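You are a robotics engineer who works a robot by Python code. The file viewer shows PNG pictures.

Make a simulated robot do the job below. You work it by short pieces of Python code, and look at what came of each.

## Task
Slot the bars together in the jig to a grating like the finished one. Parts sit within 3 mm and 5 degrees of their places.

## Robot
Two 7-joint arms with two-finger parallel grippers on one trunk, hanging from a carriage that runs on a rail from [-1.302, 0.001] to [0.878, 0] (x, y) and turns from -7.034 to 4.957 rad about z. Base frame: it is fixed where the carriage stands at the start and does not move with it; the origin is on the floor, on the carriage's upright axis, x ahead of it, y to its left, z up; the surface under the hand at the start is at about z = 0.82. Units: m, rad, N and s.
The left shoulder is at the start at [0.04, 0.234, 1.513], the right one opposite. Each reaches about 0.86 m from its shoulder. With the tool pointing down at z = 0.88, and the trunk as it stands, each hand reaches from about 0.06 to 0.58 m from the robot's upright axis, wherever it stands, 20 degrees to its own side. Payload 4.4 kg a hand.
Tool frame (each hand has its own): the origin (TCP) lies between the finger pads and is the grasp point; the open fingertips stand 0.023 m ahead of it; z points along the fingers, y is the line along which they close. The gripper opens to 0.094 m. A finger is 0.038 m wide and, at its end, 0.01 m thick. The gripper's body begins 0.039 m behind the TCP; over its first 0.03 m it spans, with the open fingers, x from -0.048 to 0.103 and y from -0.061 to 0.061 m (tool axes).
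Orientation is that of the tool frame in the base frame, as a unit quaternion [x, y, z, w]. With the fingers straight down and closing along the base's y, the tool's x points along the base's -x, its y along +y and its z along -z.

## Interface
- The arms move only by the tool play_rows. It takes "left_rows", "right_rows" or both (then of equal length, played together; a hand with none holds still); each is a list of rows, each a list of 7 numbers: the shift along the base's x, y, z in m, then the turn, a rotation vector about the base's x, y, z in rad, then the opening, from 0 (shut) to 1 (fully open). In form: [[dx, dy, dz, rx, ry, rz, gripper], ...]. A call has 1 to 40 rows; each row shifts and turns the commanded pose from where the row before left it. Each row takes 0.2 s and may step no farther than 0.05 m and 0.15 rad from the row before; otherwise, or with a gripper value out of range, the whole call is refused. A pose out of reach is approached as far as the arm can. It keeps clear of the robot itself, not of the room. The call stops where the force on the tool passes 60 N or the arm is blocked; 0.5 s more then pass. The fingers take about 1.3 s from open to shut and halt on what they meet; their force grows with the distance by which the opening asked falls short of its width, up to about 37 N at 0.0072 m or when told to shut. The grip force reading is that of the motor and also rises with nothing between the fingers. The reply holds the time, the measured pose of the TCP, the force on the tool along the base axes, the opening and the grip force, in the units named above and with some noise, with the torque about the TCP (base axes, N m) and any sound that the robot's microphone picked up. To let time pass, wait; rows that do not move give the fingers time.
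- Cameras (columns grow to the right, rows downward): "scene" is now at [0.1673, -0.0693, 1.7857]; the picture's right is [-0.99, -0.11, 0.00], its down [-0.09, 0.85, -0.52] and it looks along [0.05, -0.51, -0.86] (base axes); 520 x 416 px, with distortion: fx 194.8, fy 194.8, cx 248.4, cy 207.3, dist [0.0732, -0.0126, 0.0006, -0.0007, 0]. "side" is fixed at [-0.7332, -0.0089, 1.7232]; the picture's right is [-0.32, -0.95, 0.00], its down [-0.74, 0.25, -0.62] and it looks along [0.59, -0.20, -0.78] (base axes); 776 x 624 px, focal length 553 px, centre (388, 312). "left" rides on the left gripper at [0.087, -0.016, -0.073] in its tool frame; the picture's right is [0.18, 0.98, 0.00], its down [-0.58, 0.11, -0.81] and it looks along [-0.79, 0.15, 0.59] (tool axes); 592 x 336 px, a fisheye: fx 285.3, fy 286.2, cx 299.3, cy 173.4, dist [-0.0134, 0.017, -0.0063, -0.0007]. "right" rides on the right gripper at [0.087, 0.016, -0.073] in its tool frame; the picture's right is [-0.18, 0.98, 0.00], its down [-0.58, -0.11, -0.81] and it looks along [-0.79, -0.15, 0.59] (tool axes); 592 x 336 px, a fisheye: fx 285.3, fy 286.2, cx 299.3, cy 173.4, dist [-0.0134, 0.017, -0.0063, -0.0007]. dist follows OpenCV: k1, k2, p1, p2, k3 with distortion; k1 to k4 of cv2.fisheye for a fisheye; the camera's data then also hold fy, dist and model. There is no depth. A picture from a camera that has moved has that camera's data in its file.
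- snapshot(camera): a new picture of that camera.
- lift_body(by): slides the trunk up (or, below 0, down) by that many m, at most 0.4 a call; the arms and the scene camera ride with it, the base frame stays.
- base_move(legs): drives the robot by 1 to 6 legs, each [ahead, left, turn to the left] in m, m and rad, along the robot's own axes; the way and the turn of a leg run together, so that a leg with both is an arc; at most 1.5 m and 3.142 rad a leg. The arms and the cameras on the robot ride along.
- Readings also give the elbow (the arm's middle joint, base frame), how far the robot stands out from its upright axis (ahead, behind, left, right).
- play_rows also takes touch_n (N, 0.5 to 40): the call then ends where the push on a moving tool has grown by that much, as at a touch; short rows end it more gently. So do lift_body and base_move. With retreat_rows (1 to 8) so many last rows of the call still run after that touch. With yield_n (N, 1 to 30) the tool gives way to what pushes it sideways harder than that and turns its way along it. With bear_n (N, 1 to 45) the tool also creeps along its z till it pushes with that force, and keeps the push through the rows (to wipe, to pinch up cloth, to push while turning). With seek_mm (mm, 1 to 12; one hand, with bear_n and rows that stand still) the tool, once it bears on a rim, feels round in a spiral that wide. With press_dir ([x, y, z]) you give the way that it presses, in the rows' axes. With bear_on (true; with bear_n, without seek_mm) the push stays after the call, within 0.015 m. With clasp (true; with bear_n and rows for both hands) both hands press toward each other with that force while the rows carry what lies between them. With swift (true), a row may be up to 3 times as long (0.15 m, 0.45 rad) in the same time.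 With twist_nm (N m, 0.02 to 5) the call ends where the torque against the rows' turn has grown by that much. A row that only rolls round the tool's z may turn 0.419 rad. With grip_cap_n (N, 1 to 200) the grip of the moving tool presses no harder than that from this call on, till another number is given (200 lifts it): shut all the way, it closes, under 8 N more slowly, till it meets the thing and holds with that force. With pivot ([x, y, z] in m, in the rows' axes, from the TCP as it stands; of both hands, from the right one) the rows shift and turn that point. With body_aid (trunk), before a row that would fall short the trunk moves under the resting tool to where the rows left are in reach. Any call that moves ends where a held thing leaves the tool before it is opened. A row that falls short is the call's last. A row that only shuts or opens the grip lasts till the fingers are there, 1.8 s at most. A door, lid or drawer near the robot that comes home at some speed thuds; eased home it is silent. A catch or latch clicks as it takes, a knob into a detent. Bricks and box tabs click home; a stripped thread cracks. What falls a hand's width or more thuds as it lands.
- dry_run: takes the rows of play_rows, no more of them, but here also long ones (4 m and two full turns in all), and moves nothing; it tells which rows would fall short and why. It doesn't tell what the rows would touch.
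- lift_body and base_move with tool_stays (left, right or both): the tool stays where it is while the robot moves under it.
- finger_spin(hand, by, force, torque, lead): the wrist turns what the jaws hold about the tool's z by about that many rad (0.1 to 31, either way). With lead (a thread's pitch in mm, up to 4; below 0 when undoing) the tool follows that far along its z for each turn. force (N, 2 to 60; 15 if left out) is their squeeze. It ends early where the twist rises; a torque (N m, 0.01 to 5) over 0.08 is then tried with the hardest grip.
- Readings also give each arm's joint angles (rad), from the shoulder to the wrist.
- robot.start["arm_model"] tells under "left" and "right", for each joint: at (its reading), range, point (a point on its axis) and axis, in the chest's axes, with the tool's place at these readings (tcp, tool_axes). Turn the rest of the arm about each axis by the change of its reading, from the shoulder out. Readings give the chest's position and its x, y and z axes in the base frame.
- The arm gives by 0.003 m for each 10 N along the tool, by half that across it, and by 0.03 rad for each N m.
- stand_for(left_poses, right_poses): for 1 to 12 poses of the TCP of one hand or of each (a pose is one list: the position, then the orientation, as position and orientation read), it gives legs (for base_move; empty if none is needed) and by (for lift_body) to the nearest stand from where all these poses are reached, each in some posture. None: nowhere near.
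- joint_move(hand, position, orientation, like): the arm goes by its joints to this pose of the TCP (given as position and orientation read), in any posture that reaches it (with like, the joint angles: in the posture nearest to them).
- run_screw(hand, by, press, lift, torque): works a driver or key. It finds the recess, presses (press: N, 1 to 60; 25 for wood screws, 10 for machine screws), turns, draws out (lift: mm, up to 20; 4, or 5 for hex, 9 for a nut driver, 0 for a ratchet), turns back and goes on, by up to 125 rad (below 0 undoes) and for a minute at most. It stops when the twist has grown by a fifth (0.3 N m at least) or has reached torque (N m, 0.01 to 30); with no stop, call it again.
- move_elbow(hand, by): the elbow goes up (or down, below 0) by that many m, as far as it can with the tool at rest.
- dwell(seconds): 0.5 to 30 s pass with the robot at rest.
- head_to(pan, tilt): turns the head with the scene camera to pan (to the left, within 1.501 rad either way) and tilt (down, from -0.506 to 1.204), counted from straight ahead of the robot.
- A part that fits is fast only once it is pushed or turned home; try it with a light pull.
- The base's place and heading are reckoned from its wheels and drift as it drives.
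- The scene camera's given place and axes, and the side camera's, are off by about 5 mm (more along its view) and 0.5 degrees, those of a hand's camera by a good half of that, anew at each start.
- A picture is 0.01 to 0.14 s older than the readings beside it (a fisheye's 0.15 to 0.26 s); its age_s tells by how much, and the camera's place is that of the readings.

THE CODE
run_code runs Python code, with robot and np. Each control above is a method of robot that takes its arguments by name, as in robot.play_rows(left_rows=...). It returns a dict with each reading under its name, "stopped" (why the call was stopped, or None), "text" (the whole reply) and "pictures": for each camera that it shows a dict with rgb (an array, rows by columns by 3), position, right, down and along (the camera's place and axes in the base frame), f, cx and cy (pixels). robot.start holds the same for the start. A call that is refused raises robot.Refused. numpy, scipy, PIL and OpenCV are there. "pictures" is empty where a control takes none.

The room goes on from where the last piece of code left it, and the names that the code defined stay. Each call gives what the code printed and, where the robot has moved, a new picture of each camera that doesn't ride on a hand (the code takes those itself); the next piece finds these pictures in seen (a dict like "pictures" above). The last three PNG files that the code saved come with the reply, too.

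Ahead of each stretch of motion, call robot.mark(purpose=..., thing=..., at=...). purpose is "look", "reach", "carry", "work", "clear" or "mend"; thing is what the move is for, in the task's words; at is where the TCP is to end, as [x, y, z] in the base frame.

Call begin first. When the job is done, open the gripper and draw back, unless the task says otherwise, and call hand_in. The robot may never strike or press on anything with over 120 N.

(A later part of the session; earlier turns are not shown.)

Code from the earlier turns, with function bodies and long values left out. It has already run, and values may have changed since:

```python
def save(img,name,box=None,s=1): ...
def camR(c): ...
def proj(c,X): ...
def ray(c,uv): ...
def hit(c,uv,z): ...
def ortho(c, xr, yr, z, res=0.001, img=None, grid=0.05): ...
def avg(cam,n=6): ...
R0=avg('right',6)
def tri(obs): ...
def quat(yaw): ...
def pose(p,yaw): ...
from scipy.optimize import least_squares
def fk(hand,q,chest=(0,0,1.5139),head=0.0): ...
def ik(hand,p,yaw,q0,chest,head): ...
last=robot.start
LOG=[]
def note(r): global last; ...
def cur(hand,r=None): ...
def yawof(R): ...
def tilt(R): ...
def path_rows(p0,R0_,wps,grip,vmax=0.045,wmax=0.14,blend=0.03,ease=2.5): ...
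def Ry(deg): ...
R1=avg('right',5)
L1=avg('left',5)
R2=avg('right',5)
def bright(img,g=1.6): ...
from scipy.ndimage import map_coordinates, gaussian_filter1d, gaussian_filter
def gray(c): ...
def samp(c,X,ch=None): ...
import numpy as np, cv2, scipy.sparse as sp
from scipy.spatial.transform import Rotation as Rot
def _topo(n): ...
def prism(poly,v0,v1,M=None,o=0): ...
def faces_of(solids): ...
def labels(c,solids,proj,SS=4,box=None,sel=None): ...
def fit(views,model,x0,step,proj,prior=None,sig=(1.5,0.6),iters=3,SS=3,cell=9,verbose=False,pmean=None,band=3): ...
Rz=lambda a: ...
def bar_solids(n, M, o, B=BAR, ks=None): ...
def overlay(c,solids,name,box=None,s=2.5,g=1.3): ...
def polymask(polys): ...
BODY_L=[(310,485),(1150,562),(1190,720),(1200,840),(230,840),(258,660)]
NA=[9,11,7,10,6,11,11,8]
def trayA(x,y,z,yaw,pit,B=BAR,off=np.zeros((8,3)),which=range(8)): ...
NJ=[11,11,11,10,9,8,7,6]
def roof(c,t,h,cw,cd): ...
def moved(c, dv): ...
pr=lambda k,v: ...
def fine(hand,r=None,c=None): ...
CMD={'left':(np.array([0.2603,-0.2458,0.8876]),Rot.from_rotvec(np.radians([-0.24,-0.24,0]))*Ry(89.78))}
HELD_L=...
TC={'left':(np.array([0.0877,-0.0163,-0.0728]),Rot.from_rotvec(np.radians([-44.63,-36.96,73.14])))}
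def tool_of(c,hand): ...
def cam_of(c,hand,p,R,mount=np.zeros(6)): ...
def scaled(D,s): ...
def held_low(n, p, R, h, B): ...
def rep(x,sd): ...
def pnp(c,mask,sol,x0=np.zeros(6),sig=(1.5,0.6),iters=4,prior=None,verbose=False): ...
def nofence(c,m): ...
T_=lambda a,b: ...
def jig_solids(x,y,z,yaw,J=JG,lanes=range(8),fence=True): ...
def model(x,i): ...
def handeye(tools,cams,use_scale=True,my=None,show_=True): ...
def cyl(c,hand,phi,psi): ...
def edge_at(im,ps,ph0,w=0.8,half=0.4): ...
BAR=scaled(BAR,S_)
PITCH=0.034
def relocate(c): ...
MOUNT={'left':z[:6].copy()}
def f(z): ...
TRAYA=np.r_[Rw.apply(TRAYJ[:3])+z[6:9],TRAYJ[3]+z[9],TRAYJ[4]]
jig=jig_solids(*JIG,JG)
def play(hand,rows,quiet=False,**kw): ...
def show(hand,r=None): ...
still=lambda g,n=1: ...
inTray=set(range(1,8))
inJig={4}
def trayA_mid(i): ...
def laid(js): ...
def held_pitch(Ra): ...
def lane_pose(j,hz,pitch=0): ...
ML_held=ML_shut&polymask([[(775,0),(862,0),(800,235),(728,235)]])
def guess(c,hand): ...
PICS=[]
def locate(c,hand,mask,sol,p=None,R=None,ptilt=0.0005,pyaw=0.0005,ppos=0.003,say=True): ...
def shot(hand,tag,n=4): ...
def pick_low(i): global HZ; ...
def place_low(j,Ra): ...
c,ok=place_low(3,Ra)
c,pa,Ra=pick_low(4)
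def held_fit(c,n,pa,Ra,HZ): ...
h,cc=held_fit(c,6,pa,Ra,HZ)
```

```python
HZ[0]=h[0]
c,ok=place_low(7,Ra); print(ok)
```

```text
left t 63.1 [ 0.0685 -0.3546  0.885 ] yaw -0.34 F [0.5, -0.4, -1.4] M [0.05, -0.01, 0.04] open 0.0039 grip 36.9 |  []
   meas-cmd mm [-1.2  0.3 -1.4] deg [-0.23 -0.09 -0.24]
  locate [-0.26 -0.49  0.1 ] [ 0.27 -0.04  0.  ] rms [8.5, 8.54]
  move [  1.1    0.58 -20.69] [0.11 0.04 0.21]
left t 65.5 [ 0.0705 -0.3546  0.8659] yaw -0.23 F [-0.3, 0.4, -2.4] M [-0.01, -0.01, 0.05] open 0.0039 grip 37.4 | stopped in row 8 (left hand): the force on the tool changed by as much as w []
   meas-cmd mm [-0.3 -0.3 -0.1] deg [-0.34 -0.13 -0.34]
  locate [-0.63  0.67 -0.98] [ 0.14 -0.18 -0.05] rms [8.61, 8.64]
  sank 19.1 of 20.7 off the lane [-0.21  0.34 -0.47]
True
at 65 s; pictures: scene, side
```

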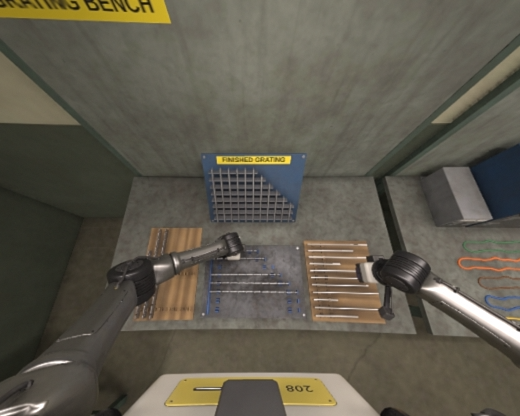

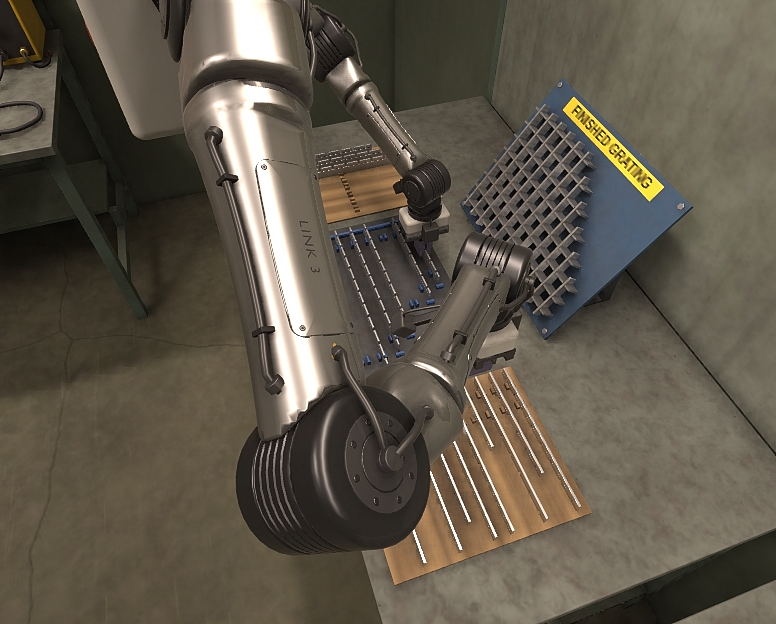

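```python
def do_low(i,j):
    global HZ,Ra,pa
    c,pa,Ra=pick_low(i)
    h,cc=held_fit(c,NA[i],pa,Ra,HZ); HZ[0]=h[0]
    assert abs(last['left_opening']-0.004)<0.0012 and abs(HZ[0])<0.005 and abs(h[1])<0.0006 and 0.002<HZ[2]<0.008
    c,ok=place_low(j,Ra); print(ok); return ok
do_low(5,1)
```

```text
left t 70.4 [ 0.4081 -0.2786  0.8596] yaw 90.00 F [0.0, 1.1, 0.4] M [-0.03, 0.02, 0.03] open 0.004 grip 37.0 |  []
   meas-cmd mm [-0.1 -1.6 -0.8] deg [-0.    0.    0.01]
  locate [ 0.8  -0.72  0.48] [0.01 0.01 0.01] rms [6.08, 6.08]
held [ 2.05 -0.65  4.17]
  held by its own slot [(7.97, array([ 2.53, -0.09])), (7.3, array([ 3.01, -0.08]))]
left t 74.4 [-0.0133 -0.153   0.8855] yaw -0.46 F [-0.5, -0.2, -3.0] M [0.03, 0.01, -0.01] open 0.004 grip 36.9 |  []
   meas-cmd mm [ 1.3 -2.3 -1.1] deg [-0.    0.08 -0.35]
  locate [ 0.03 -0.3  -0.03] [0.03 0.08 0.36] rms [8.05, 8.09]
  move [ -0.18   1.73 -20.34] [ 0.02 -0.07  0.31]
left t 76.7 [-0.0147 -0.1512  0.8649] yaw 0.00 F [0.0, -0.5, -2.5] M [0.0, -0.05, -0.04] open 0.004 grip 36.8 | stopped in row 8 (left hand): the force on the tool changed by as much as w []
   meas-cmd mm [ 0.1 -2.2 -0. ] deg [-0.02  0.04 -0.21]
  locate [-0.19 -0.49  0.78] [-0.01  0.02  0.04] rms [8.04, 7.99]
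  sank 20.6 of 20.3 off the lane [-0.31 -0.39 -0.28]
True
at 77 s; pictures: scene, side
```

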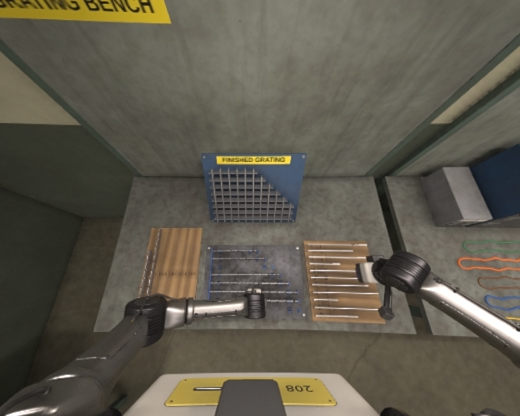

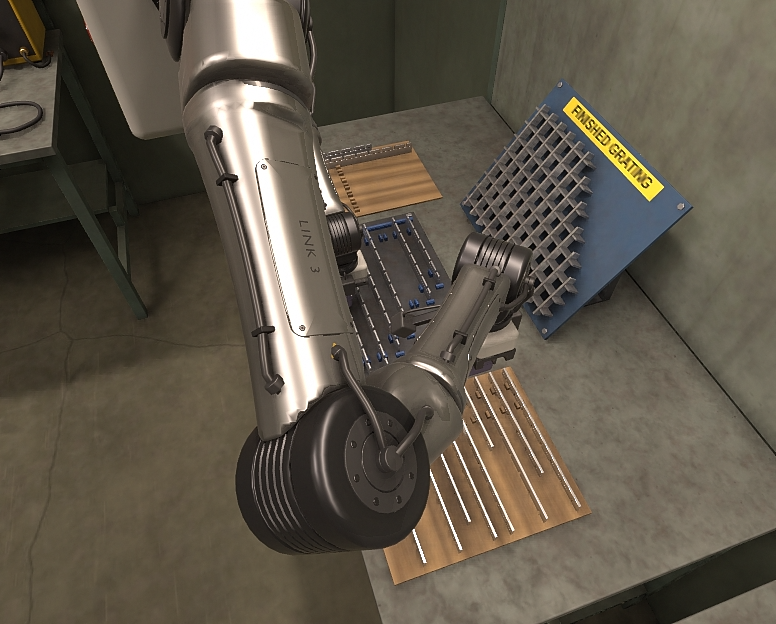

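```python
do_low(6,0)
```

```text
left t 81.8 [ 0.4373 -0.2774  0.8617] yaw 89.84 F [-1.8, 0.3, 0.3] M [-0.01, 0.05, 0.11] open 0.004 grip 37.1 |  []
   meas-cmd mm [ 0.  -0.4  1.3] deg [-0.24  0.08 -0.16]
  locate [ 0.69 -0.85  0.67] [ 0.03 -0.03 -0.03] rms [6.14, 6.2]
held [ 1.58 -0.2   5.78]
  held by its own slot [(6.92, array([ 1.43, -0.11])), (7.01, array([ 1.45, -0.09]))]
left t 85.5 [-0.0116 -0.1169  0.8875] yaw -0.23 F [-1.4, -0.3, -3.2] M [0.01, 0.04, 0.03] open 0.0039 grip 37.0 |  []
   meas-cmd mm [ 1.3 -0.1 -0.7] deg [-0.11  0.07 -0.12]
  locate [ 0.12 -0.73  0.95] [-0.01 -0.12  0.01] rms [7.73, 7.77]
  move [ -1.24   1.12 -21.89] [ 0.08 -0.13  0.05]
left t 87.9 [-0.0133 -0.1162  0.8669] yaw -0.11 F [-0.3, -0.6, -1.7] M [-0.01, -0.1, 0.01] open 0.0039 grip 36.8 | stopped in row 8 (left hand): the force on the tool changed by as much as w []
   meas-cmd mm [ 0.9 -0.6  0.1] deg [-0.19  0.2  -0.06]
  locate [0.28 0.32 0.52] [ 0.03 -0.06  0.01] rms [8.03, 7.99]
  sank 20.6 of 21.9 off the lane [-0.72  0.24  0.2 ]
True
at 88 s; pictures: scene, side
```

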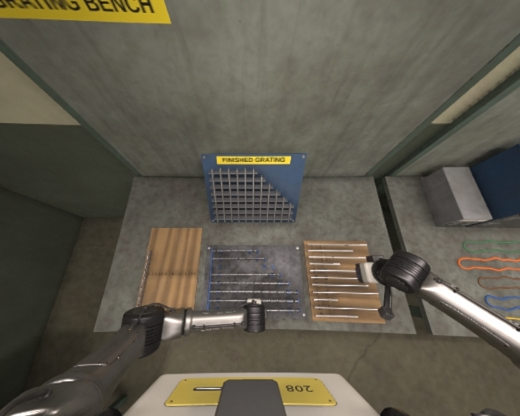

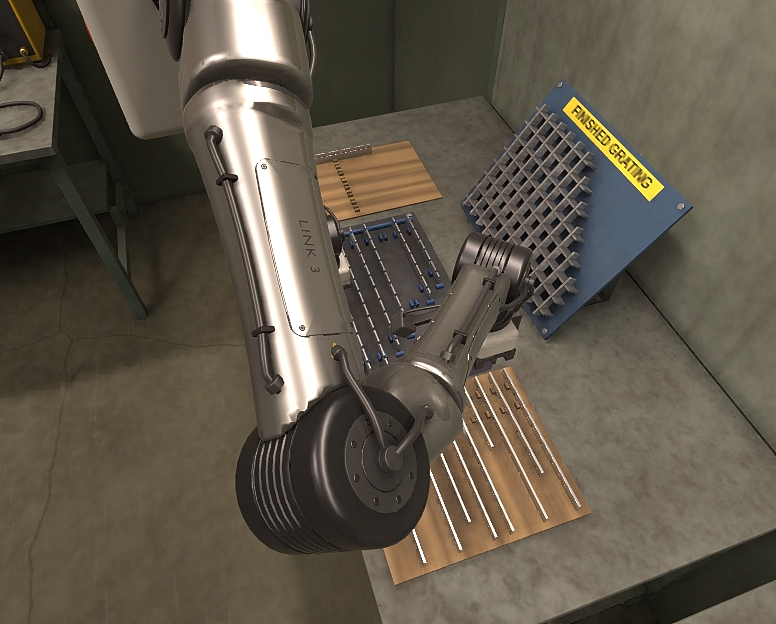

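```python
def pick_low(i):
    global HZ
    p,R=CMD['left']; g=trayA_mid(i)+[0,0,0.004]; Rg=Ry(90+np.degrees(TRAYA[3]))
    robot.mark(purpose='clear',thing='lower bar in its lane',at=list(p+[0,0,0.04]))
    play('left',still(0.2),quiet=True)
    robot.mark(purpose='reach',thing='%d-slot lower bar'%NA[i],at=list(g))
    rows=path_rows(p,R,[(np.r_[p[:2],0.915],R),(np.r_[g[:2],0.915],Rg),(g,Rg)],0.2,blend=0.022)
    play('left',rows+still(0.2)+still(0.0))
    c=shot('left','pick%d'%i)
    pa,Ra=guess(c,'left')+np.array([0.0007,-0.0009,0.0006]),tool_of(c,'left')[1]
    HZ=Ra.inv().apply(trayA_mid(i)-pa); print('held',(HZ*1000).round(2))
    inTray.discard(i); return c,pa,Ra
do_low(7,5)
```

```text
left t 93.5 [ 0.4659 -0.227   0.8589] yaw 89.84 F [-1.1, -0.1, 0.4] M [0.05, 0.01, 0.06] open 0.0037 grip 37.4 |  []
   meas-cmd mm [-0.4 -1.  -1.5] deg [ 0.24  0.08 -0.16]
held [ 2.05 -0.4   4.05]
  held by its own slot [(11.09, array([ 2.66, -0.09])), (11.07, array([ 2.69, -0.08]))]
left t 97.1 [ 0.0379 -0.2888  0.8848] yaw -0.34 F [0.2, 0.3, -2.7] M [0.02, 0.03, -0.01] open 0.0037 grip 37.4 |  []
   meas-cmd mm [ 1.4 -2.  -1.6] deg [-0.11  0.1  -0.24]
  locate [-0.29 -0.75  0.55] [-0.01 -0.14  0.01] rms [7.91, 8.05]
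  move [ -0.73   2.48 -20.53] [-0.09 -0.13  0.13]
left t 99.5 [ 0.0359 -0.2863  0.8639] yaw -0.23 F [-0.4, 0.1, -2.6] M [0.01, 0.07, 0.06] open 0.0037 grip 36.7 | stopped in row 8 (left hand): the force on the tool changed by as much as w []
   meas-cmd mm [ 0.2 -1.9 -0.1] deg [ 0.09 -0.11 -0.25]
  locate [ 0.21 -1.23  1.1 ] [ 0.02 -0.06  0.04] rms [8.18, 8.17]
  sank 20.9 of 20.5 off the lane [-0.65 -0.02  0.21]
True
at 99 s; pictures: scene, side
```

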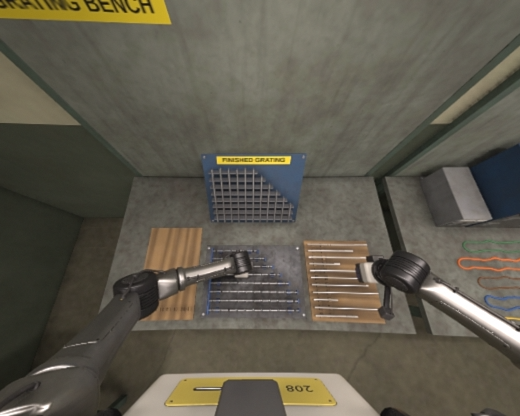

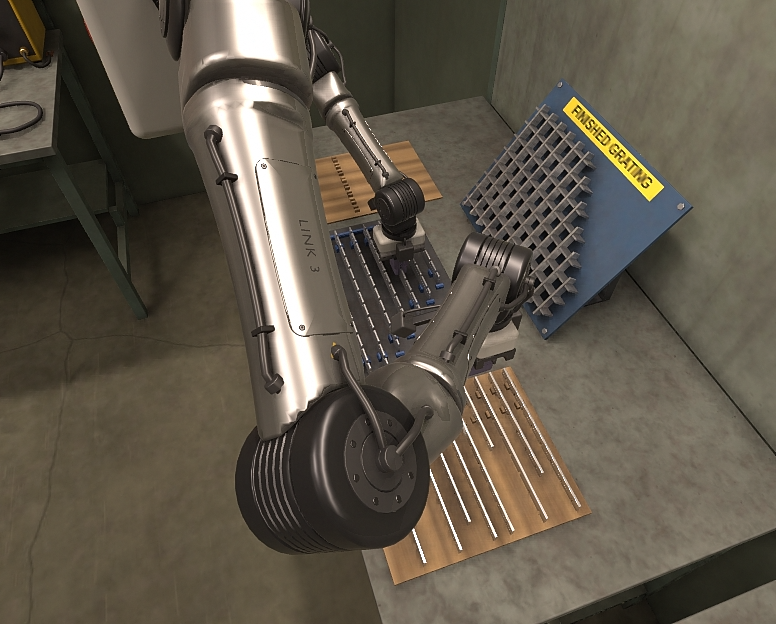

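```python
save(bright(L1['rgb'],1.3),'a.png',(125,0,275,110),8)
save(bright(R2['rgb'],1.3),'b.png',(415,110,565,280),7)
```

```text
at 99 s; pictures: a.png, b.png
```

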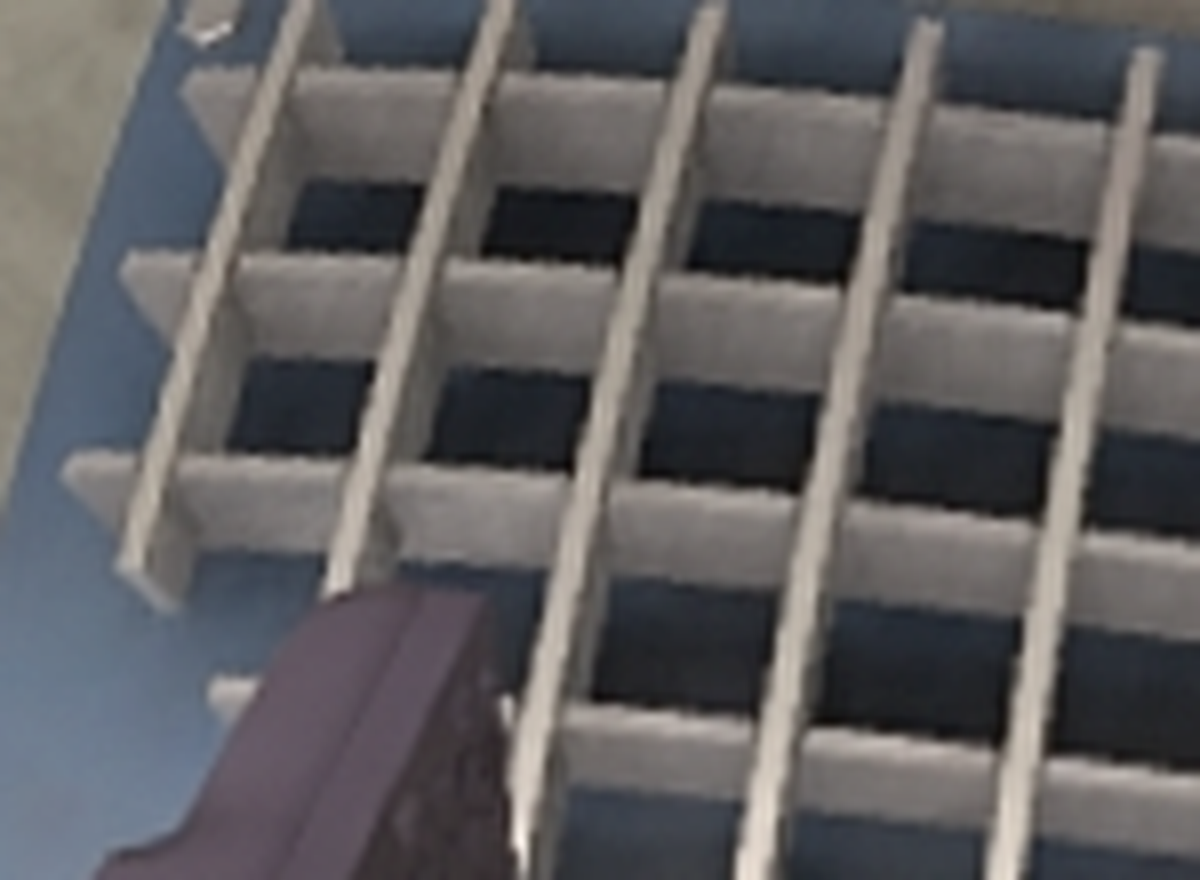

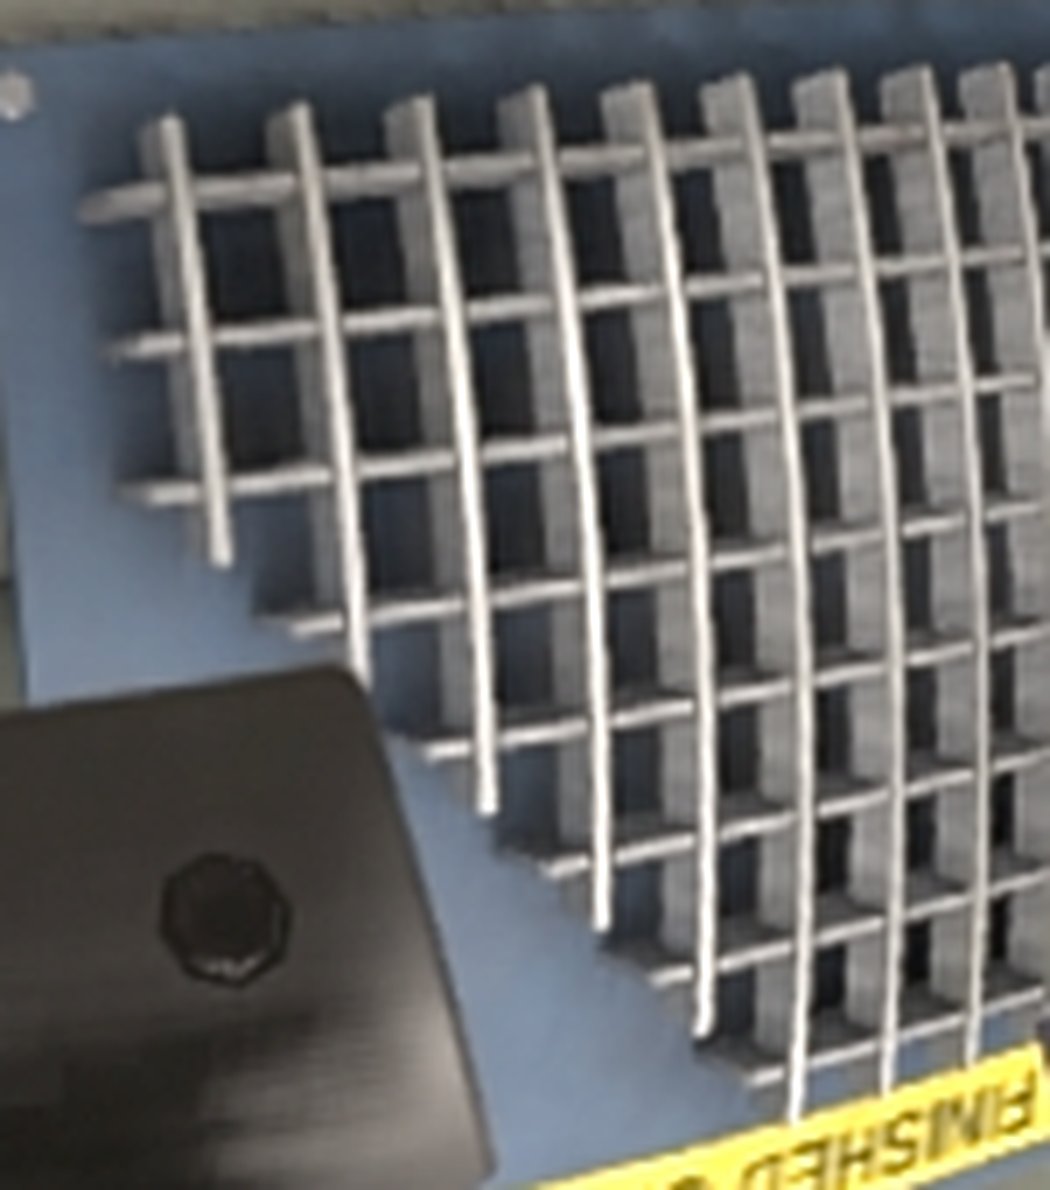

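```python
NC=[8,8,8,8,8,8,7,6,5,4,3]; p_=PITCH
c1=cam_of(L1,'left',*tool_of(L1,'left'),MOUNT['left'])
obs=[((-10.5,0,0),(148.75,10.6)),((-10.5,-1,0),(140.6,33.1)),((-10.5,-2,0),(133.1,58.1)),((-9.5,-3,0),(151.25,86.25)),((-10,-2.5,1),(141.25,71.5)),((-7,0.5,1),(241.5,3.1)),((-6,0.5,1),(268.5,6.5)),
((-7.5,-5,0),(198.8,152.4)),((-6.5,-6,0),(225.2,187.6)),((-7,-5.5,1),(210.4,169.2)),((-6,-6.5,1),(238.8,205.2)),((0.5,0,0),(428.8,55.2)),((0.5,-2,0),(428.8,101.6)),((0,0.5,1),(418.4,42.4))]
def f(z):
    X=np.array([[a*p_,b*p_,c_*z[6]] for (a,b,c_),_ in obs]); return (proj(c1,Rot.from_rotvec(z[3:6]).apply(X)+z[:3])-np.array([u for _,u in obs])-(-0.4)).ravel()
s=least_squares(f,[0.158,-0.5,0.89,-1,0,0,0.008]); print(s.x.round(4),np.abs(s.fun).max().round(2))
def sample(z):
    M=Rot.from_rotvec(z[3:6]).as_matrix(); o=z[:3]; up,dn,t,t2=z[6:10]; out=[]
    box=lambda x0,x1,y0,y1,z0,z1: prism([(x0,z0),(x1,z0),(x1,z1),(x0,z1)],y0,y1,M,o)
    for j in range(8):
        for k in range(NJ[j]+1):
            out.append(box(-k*p_+t2/2 if k<NJ[j] else -(k-0.5)*p_,-(k-1)*p_-t2/2 if k>0 else 0.5*p_,-j*p_-t/2,-j*p_+t/2,-0.03,0))
    for k in range(11):
        for j in range(NC[k]+1):
            a,b=(-j*p_ if j<NC[k] else -(j-0.5)*p_),(-(j-1)*p_ if j>0 else 0.5*p_)
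            out.append(box(-k*p_-t2/2,-k*p_+t2/2,a+t/2*(j<NC[k]),b-t/2*(j>0),-dn,0)); out.append(box(-k*p_-t2/2,-k*p_+t2/2,a,b,0,up))
    return out
ML_wide=polymask([BODY_L,[(415,178),(472,180),(487,340),(440,510),(300,530),(222,520),(252,410),(340,262)],[(1015,266),(1062,275),(1120,375),(1175,510),(1200,600),(955,560),(938,380)]])
z0=np.r_[s.x,0.02,0.004,0.004]; st=np.r_[[0.0004]*3,[0.002]*3,0.0006,0.001,0.0003,0.0003]
x,sd,out,rms=fit([(c1,ML_wide)],lambda z,i:(c1,sample(z)),z0,st,proj,prior=st*10,sig=(1.2,0.6),iters=6); print((x*1000).round(2),(sd*1000).round(2),rms)
save(np.hstack([bright(out[0][:220,120:440],1.3),bright(L1['rgb'][:220,120:440],1.3)]),'a.png',None,2.4)
```

```text
[ 0.1572 -0.5004  0.8796 -0.9672 -0.0012  0.0031  0.0012] 0.89
[ 156.96 -499.49  881.26 -963.55   -1.15   -0.21    0.42   18.59    2.95    3.8 ] [0.02 0.06 0.07 0.55 0.43 0.17 0.11 0.15 0.04 0.03] [7.11]
at 99 s; pictures: a.png
```

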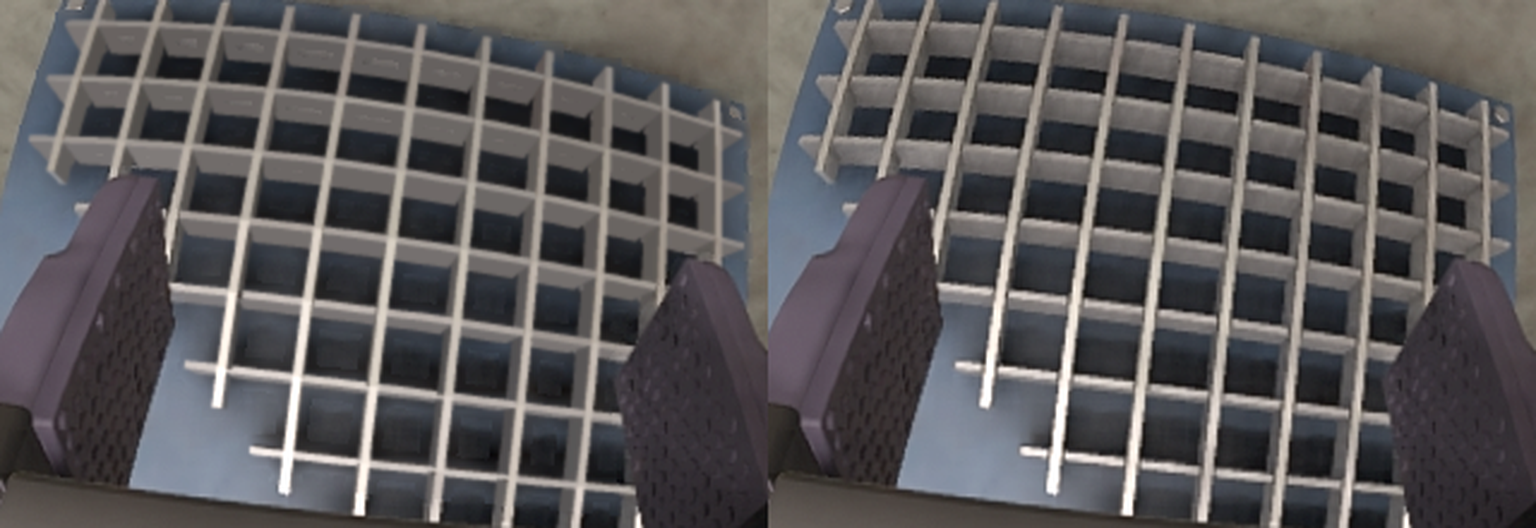

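```python
R3=avg('right',6)
tt=[]
for c,r_ in [(R0,robot.start),(R1,LOG[0]),(R2,LOG[2]),(R3,last)]:
    p,R=cur('right',r_); tt.append(np.r_[R.inv().apply(np.array(c['position'])-p),(R.inv()*Rot.from_matrix(camR(c).T)).as_rotvec()])
    print((tt[-1][:3]*1000).round(2),np.degrees(tt[-1][3:]).round(2))
tt=np.mean(tt,0); TC['right']=(np.array([0.0874,0.0161,-0.0729]),Rot.from_rotvec(tt[3:]))
phi=np.arange(30,80,0.05); psi=np.arange(-50,35,0.05)
imr={k:cyl(c,'right',phi,psi) for k,c in [('R0',R0),('R1',R1),('R3',R3)]}
save(np.vstack([bright(np.clip(imr[k][:830],0,255),1.6) for k in ('R0','R3')]),'a.png',None,0.8)
```

```text
[ 87.37  15.73 -72.83] [-38.75 -46.77  92.35]
[ 87.15  16.26 -72.61] [-38.76 -46.69  92.56]
[ 86.83  16.35 -73.59] [-38.82 -46.81  92.23]
[ 87.44  15.96 -72.49] [-38.82 -46.81  92.24]
at 99 s; pictures: a.png
```

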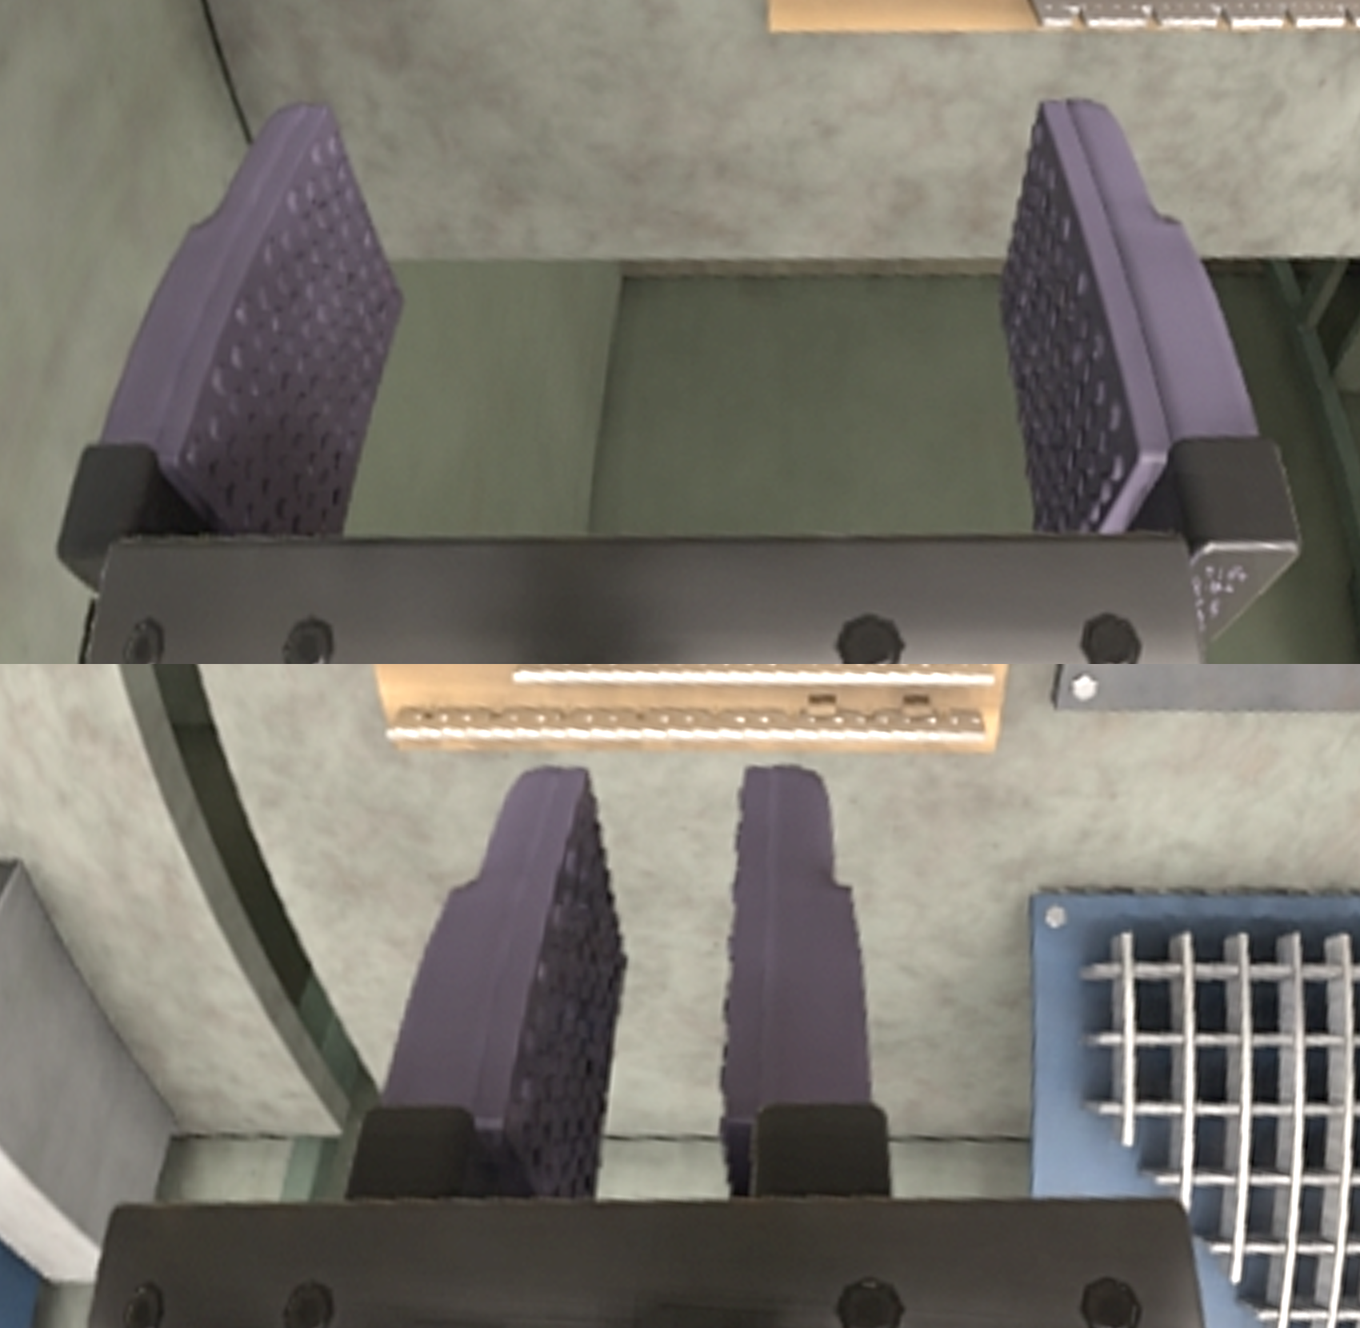

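```python
def eph(im,ps0,ps1,ph0,w=0.7):
    j=(psi>ps0)&(psi<ps1); i=np.where((phi>ph0-w)&(phi<ph0+w))[0]
    pr_=gaussian_filter1d(im[:,j].mean(1),2,axis=0); g=np.linalg.norm(np.gradient(pr_,axis=0),axis=1); k=i[np.argmax(g[i])]
    return phi[k]+0.05*0.5*(g[k-1]-g[k+1])/(g[k-1]-2*g[k]+g[k+1])
def eps(im,ph0,ph1,ps0,w=0.8):
    j=(phi>ph0)&(phi<ph1); i=np.where((psi>ps0-w)&(psi<ps0+w))[0]
    pr_=gaussian_filter1d(im[j].mean(0),2,axis=0); g=np.linalg.norm(np.gradient(pr_,axis=0),axis=1); k=i[np.argmax(g[i])]
    return psi[k]+0.05*0.5*(g[k-1]-g[k+1])/(g[k-1]-2*g[k]+g[k+1])
X_=lambda px:-50+px/16; Y_=lambda py:30+py/16
lines={'tip':[('R0',293,318,103),('R0',1052,1085,99),('R3',548,578,104),('R3',755,790,102),('R1',548,578,104),('R1',755,790,102)],
'block':[('R0',92,104,445),('R0',110,145,445),('R0',1180,1250,437),('R0',1259,1270,437),('R3',395,460,442),('R3',770,870,440)],
'body':[('R0',a,a+60,536) for a in range(360,1000,80)]+[('R3',a,a+50,540) for a in (140,200,260,620,660,900,960,1050)]}
A=[];b=[]
for k,L in lines.items():
    t=np.array([np.tan(np.radians(X_((a+b_)/2))) for _,a,b_,_ in L]); v=np.array([eph(imr[n],X_(a),X_(b_),Y_(y)) for n,a,b_,y in L])
    s=np.polyfit(t,v,1); print(k,s.round(3),(v-np.polyval(s,t)).round(2)); A.append([-np.cos(np.radians(s[1])),-np.sin(np.radians(s[1]))]); b.append(s[0])
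ab=np.linalg.lstsq(np.array(A),np.array(b),rcond=None)[0]; print('true y axis = (a,1,b) deg',ab,np.array(A)@ab-b)
# outer edges of the fingers: same height for both, at two openings
for nm,ph,ps in [('tip',(39.5,40.5),[('R0',243,1133),('R3',502,831)]),('mid',(49.5,50.5),[('R0',147,1223),('R3',412,863)]),('blk',(59.5,60.5),[('R0',76,1286),('R3',361,887)])]:
    T=[]
    for n,a,b_ in ps:
        o=[]
        for q in (a,b_):
            e=eps(imr[n],ph[0]+0.3,ph[1]-0.3,X_(q),1.0); f_=np.radians(np.mean(ph))
            dv=np.array([-np.cos(np.radians(e))*np.sin(f_),np.sin(np.radians(e)),np.cos(np.radians(e))*np.cos(f_)])
            ya=np.array([np.radians(ab[0]),1,np.radians(ab[1])]); yy=dv@ya; o.append(yy/np.sqrt(1-yy*yy))
        T.append(o)
    T=np.array(T); rho=(0.094-0.0184)/((T[0,1]-T[0,0])-(T[1,1]-T[1,0]))
    print(nm,'rho %.2f'%(rho*1000),'camera y',(-T.mean(1)*rho*1000).round(2),'half width',((T[1,1]-T[1,0])*rho*500-9.2).round(2))
```

```text
tip [-0.538 36.294] [ 0.07  0.04 -0.04  0.03 -0.08 -0.01]
block [-0.261 57.49 ] [ 0.03 -0.02 -0.11  0.12  0.01 -0.03]
body [-0.314 63.447] [-0.03 -0.02 -0.    0.04  0.04  0.04  0.05  0.01  0.08 -0.05 -0.03 -0.03 -0.02 -0.03 -0.01 -0.04]
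true y axis = (a,1,b) deg [ 0.68565405 -0.04989118] [ 0.01494245 -0.06570603  0.05205556]
tip rho 107.97 camera y [18.15 17.75] half width 11.37
mid rho 88.73 camera y [17.88 17.82] half width 14.04
blk rho 76.60 camera y [17.75 17.36] half width 14.72
at 99 s; pictures: none, as the robot has not moved
```

```python
MOUNT['right']=np.array([0.0003,0.00165,0.0019,0.0,0.0,0.0112])
NB=[5,8,3,8,7,8,8,4,8,6,8]
UP=dict(BAR); UP.update(H=0.020,s=0.010,t=0.004)
BODY_R=[(330,578),(1165,508),(1222,690),(1235,840),(292,840),(296,720)]
MR_open=polymask([BODY_R,[(608,240),(668,233),(722,380),(718,570),(508,580),(520,510),(566,345),(588,335)],[(780,210),(852,208),(875,298),(890,300),(922,465),(945,548),(795,556),(783,340)]])
Mup=np.diag([-1,1,-1.])
def trayB(T,which,U=UP,off=None):
    out=[]
    for i in which:
        o=T[:3]+Rz(T[3])@np.array([0 if off is None else off[i],-i*T[4],-U['H']]); out+=bar_solids(NB[i],Rz(T[3])@Mup,o,U)
    return out
pR,RR=tool_of(R3,'right'); pR=0.5*(pR+cur('right')[0]); cR=cam_of(R3,'right',pR,RR,MOUNT['right'])
pj,Rj=locate(R3,'right',MR_open,jig+laid(range(8)),pR,ptilt=0.002,pyaw=0.002)
T0=np.array([-0.2875,-0.099,0.8464,0,0.029])
overlay(cR,trayB(T0,range(5,11))+jig+laid(range(8)),'a.png',(150,0,592,110),3.5)
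```

```text
locate [3.25 0.21 1.25] [0.09 0.   0.09] rms [6.32, 6.35]
at 99 s; pictures: a.png
```

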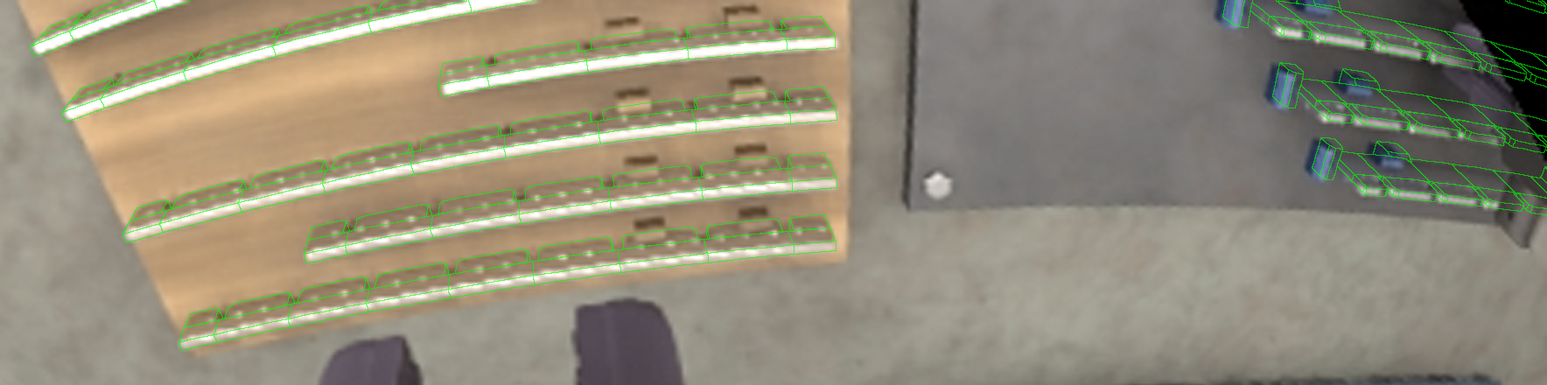

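```python
st=np.r_[[0.0005]*3,0.002,0.0002]
x,sd,out,rms=fit([(R3,MR_open)],lambda T,i:(cR,trayB(T,range(5,11))),T0,st,proj,prior=[0.005,0.005,0.005,0.01,0.0001],sig=(1.2,0.6),iters=6); print((x*1000).round(2),(sd*1000).round(2),rms); TRAYB=x.copy()
p,R=CMD['left']; park=np.array([0.37,-0.235,1.0]); Rp=Rot.from_rotvec([0,np.radians(20),0])*Ry(0)
robot.mark(purpose='clear',thing='8-slot lower bar in its lane',at=list(park))
rows=path_rows(p,R,[(np.r_[p[:2],0.925],R),(park,Rp)],[0.2,0.2,0.6,1.0,1.0],blend=0.025)
print(robot.dry_run(left_rows=rows)['text'])
play('left',still(0.2)+rows+still(1.0))
c=shot('left','park',6); save(bright(c['rgb'],1.3),'a.png',(130,0,460,220),4)
```

```text
[-285.87  -99.76  844.04   -4.39   29.06] [0.1  0.11 0.22 0.22 0.02] [8.96]
every row is in reach
left t 102.7 [ 0.3714 -0.2371  1.0009] yaw -0.30 F [0.8, -0.3, 0.1] M [0.01, -0.02, 0.0] open 0.094 grip 0.1 |  []
   meas-cmd mm [ 1.4 -2.1  0.9] deg [-0.38 -0.3  -0.17]
at 103 s; pictures: scene, side, a.png
```

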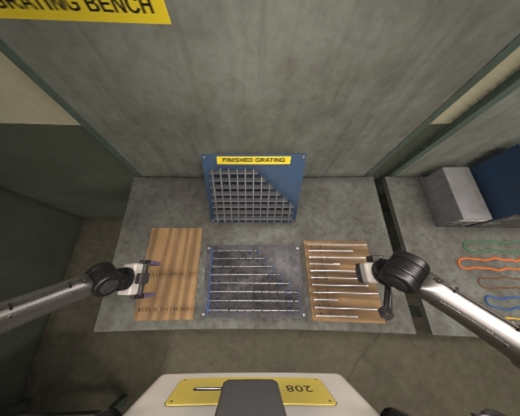

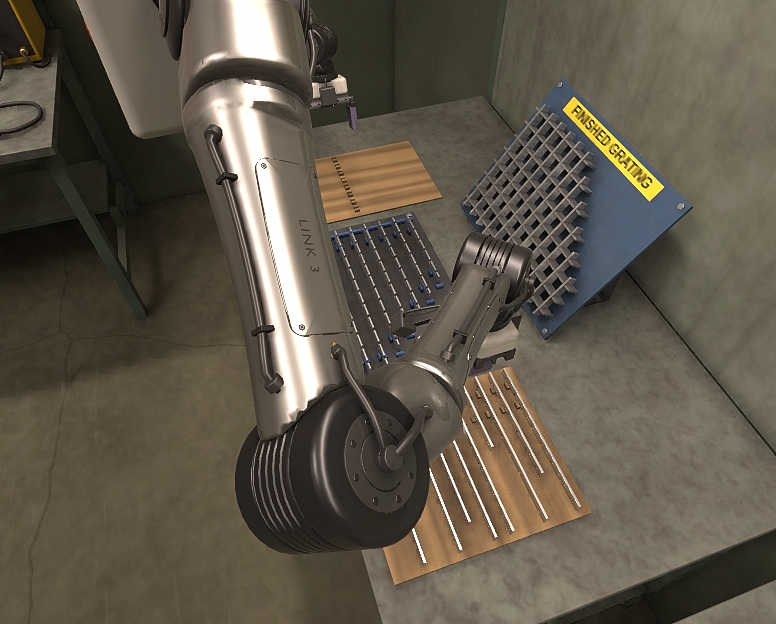

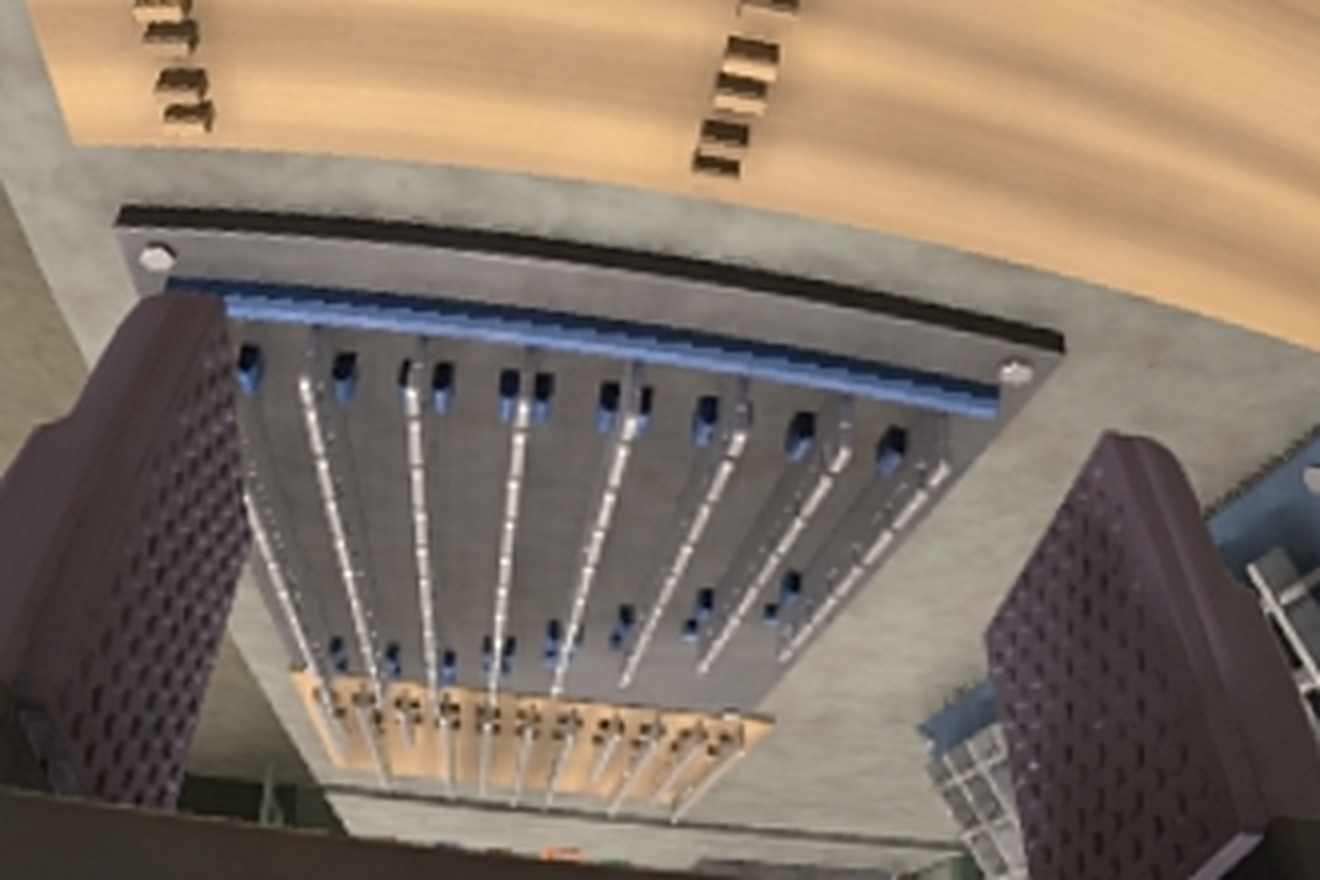

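```python
R3=avg('right',3); CMD['right']=(0.5*(tool_of(R3,'right')[0]+cur('right')[0]),cur('right')[1])
def trayB_mid(i): return TRAYB[:3]+Rz(TRAYB[3])@np.array([-(NB[i]-1)/2*PITCH,-i*TRAYB[4],0])
g=trayB_mid(0); p,R=CMD['right']; tgt=np.r_[g[:2],0.880]
robot.mark(purpose='reach',thing='5-slot cross bar',at=[g[0],g[1],0.862])
rows=path_rows(p,R,[(tgt+[0,0,0.04],Ry(179.9)),(tgt,Ry(179.9))],0.2)
print(robot.dry_run(right_rows=rows)['text'])
play('right',rows+still(0.2,2))
R4=shot('right','pre0',8)
save(bright(R4['rgb'],1.2),'a.png',None,2.5)
```

```text
every row is in reach
right t 106.2 [-0.3529 -0.1008  0.8794] yaw 179.77 F [-0.8, -0.5, 0.3] M [-0.01, 0.01, 0.0] open 0.0184 grip 0.0 |  []
   meas-cmd mm [ 1.  -1.3 -0.6] deg [-0.23 -0.11 -0.13]
at 106 s; pictures: scene, side, a.png
```

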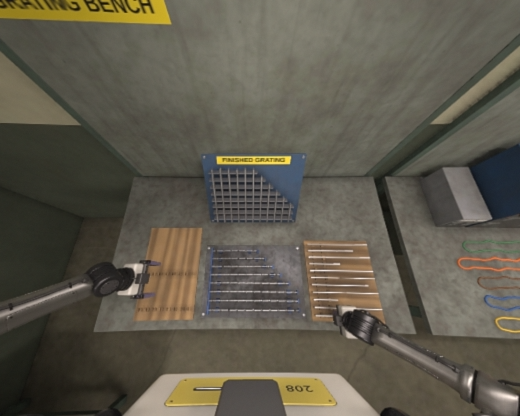

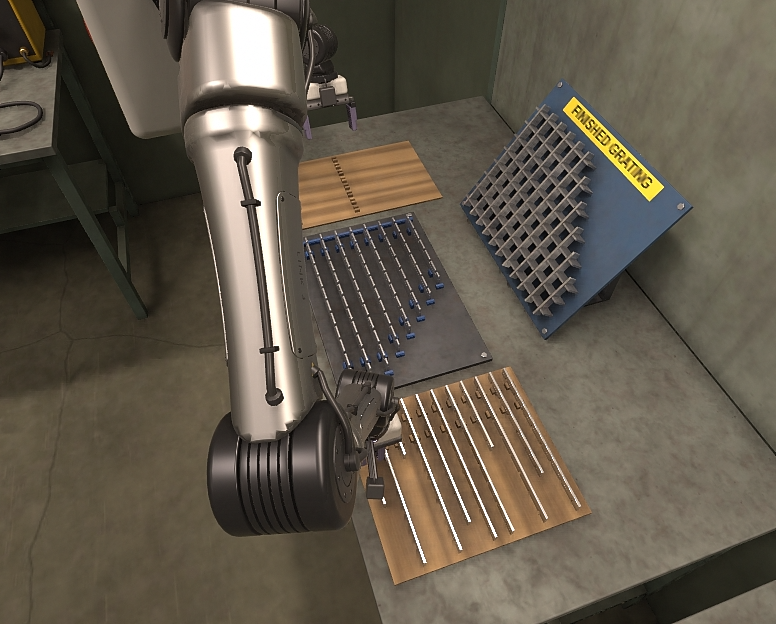

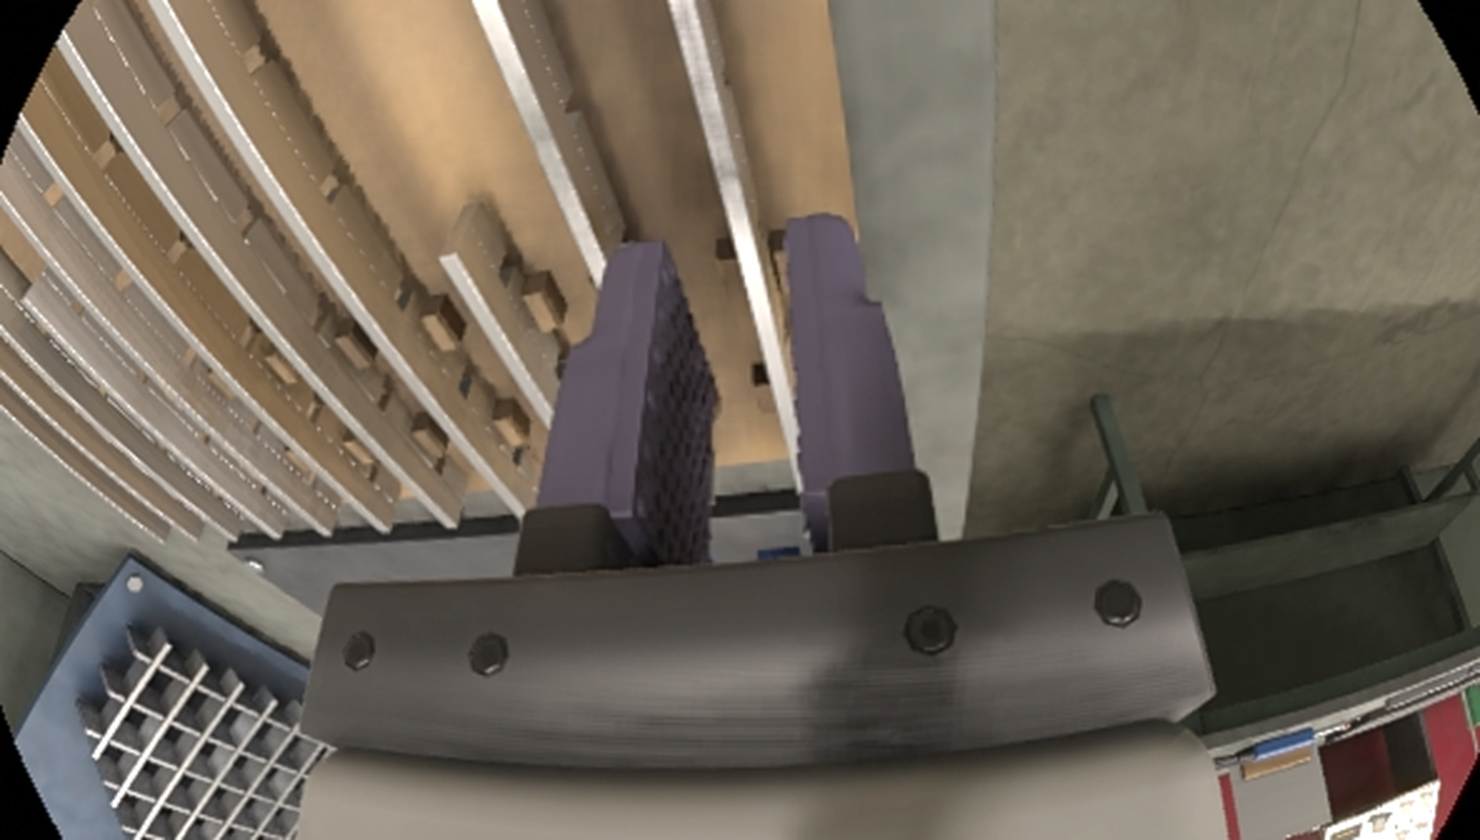

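```python
p4,Q4=guess(R4,'right'),tool_of(R4,'right')[1]; c4=cam_of(R4,'right',p4,Q4,MOUNT['right'])
st=np.r_[[0.0003]*3,0.002,0.0002]
for x0 in ([0,0,0,0.003,0],[0,0,0.002,0.003,0],[-0.002,0,0.002,0.003,0]):
    x,sd,out,rms=fit([(R4,MR_open)],lambda T,i:(c4,trayB(T,range(11))),TRAYB+x0,st,proj,prior=[0.005,0.005,0.005,0.01,0.0001],sig=(2,1.2,0.6),iters=5); print((x*1000).round(2),rms)
overlay(c4,trayB(x,range(11)),'a.png',(0,0,330,230),4.5,1.2)
```

```text
[-285.2   -99.99  846.18   -8.15   29.07] [9.74]
[-285.13 -100.    846.07   -8.06   29.1 ] [9.75]
[-285.47  -99.96  846.35   -8.26   29.03] [9.79]
at 106 s; pictures: a.png
```

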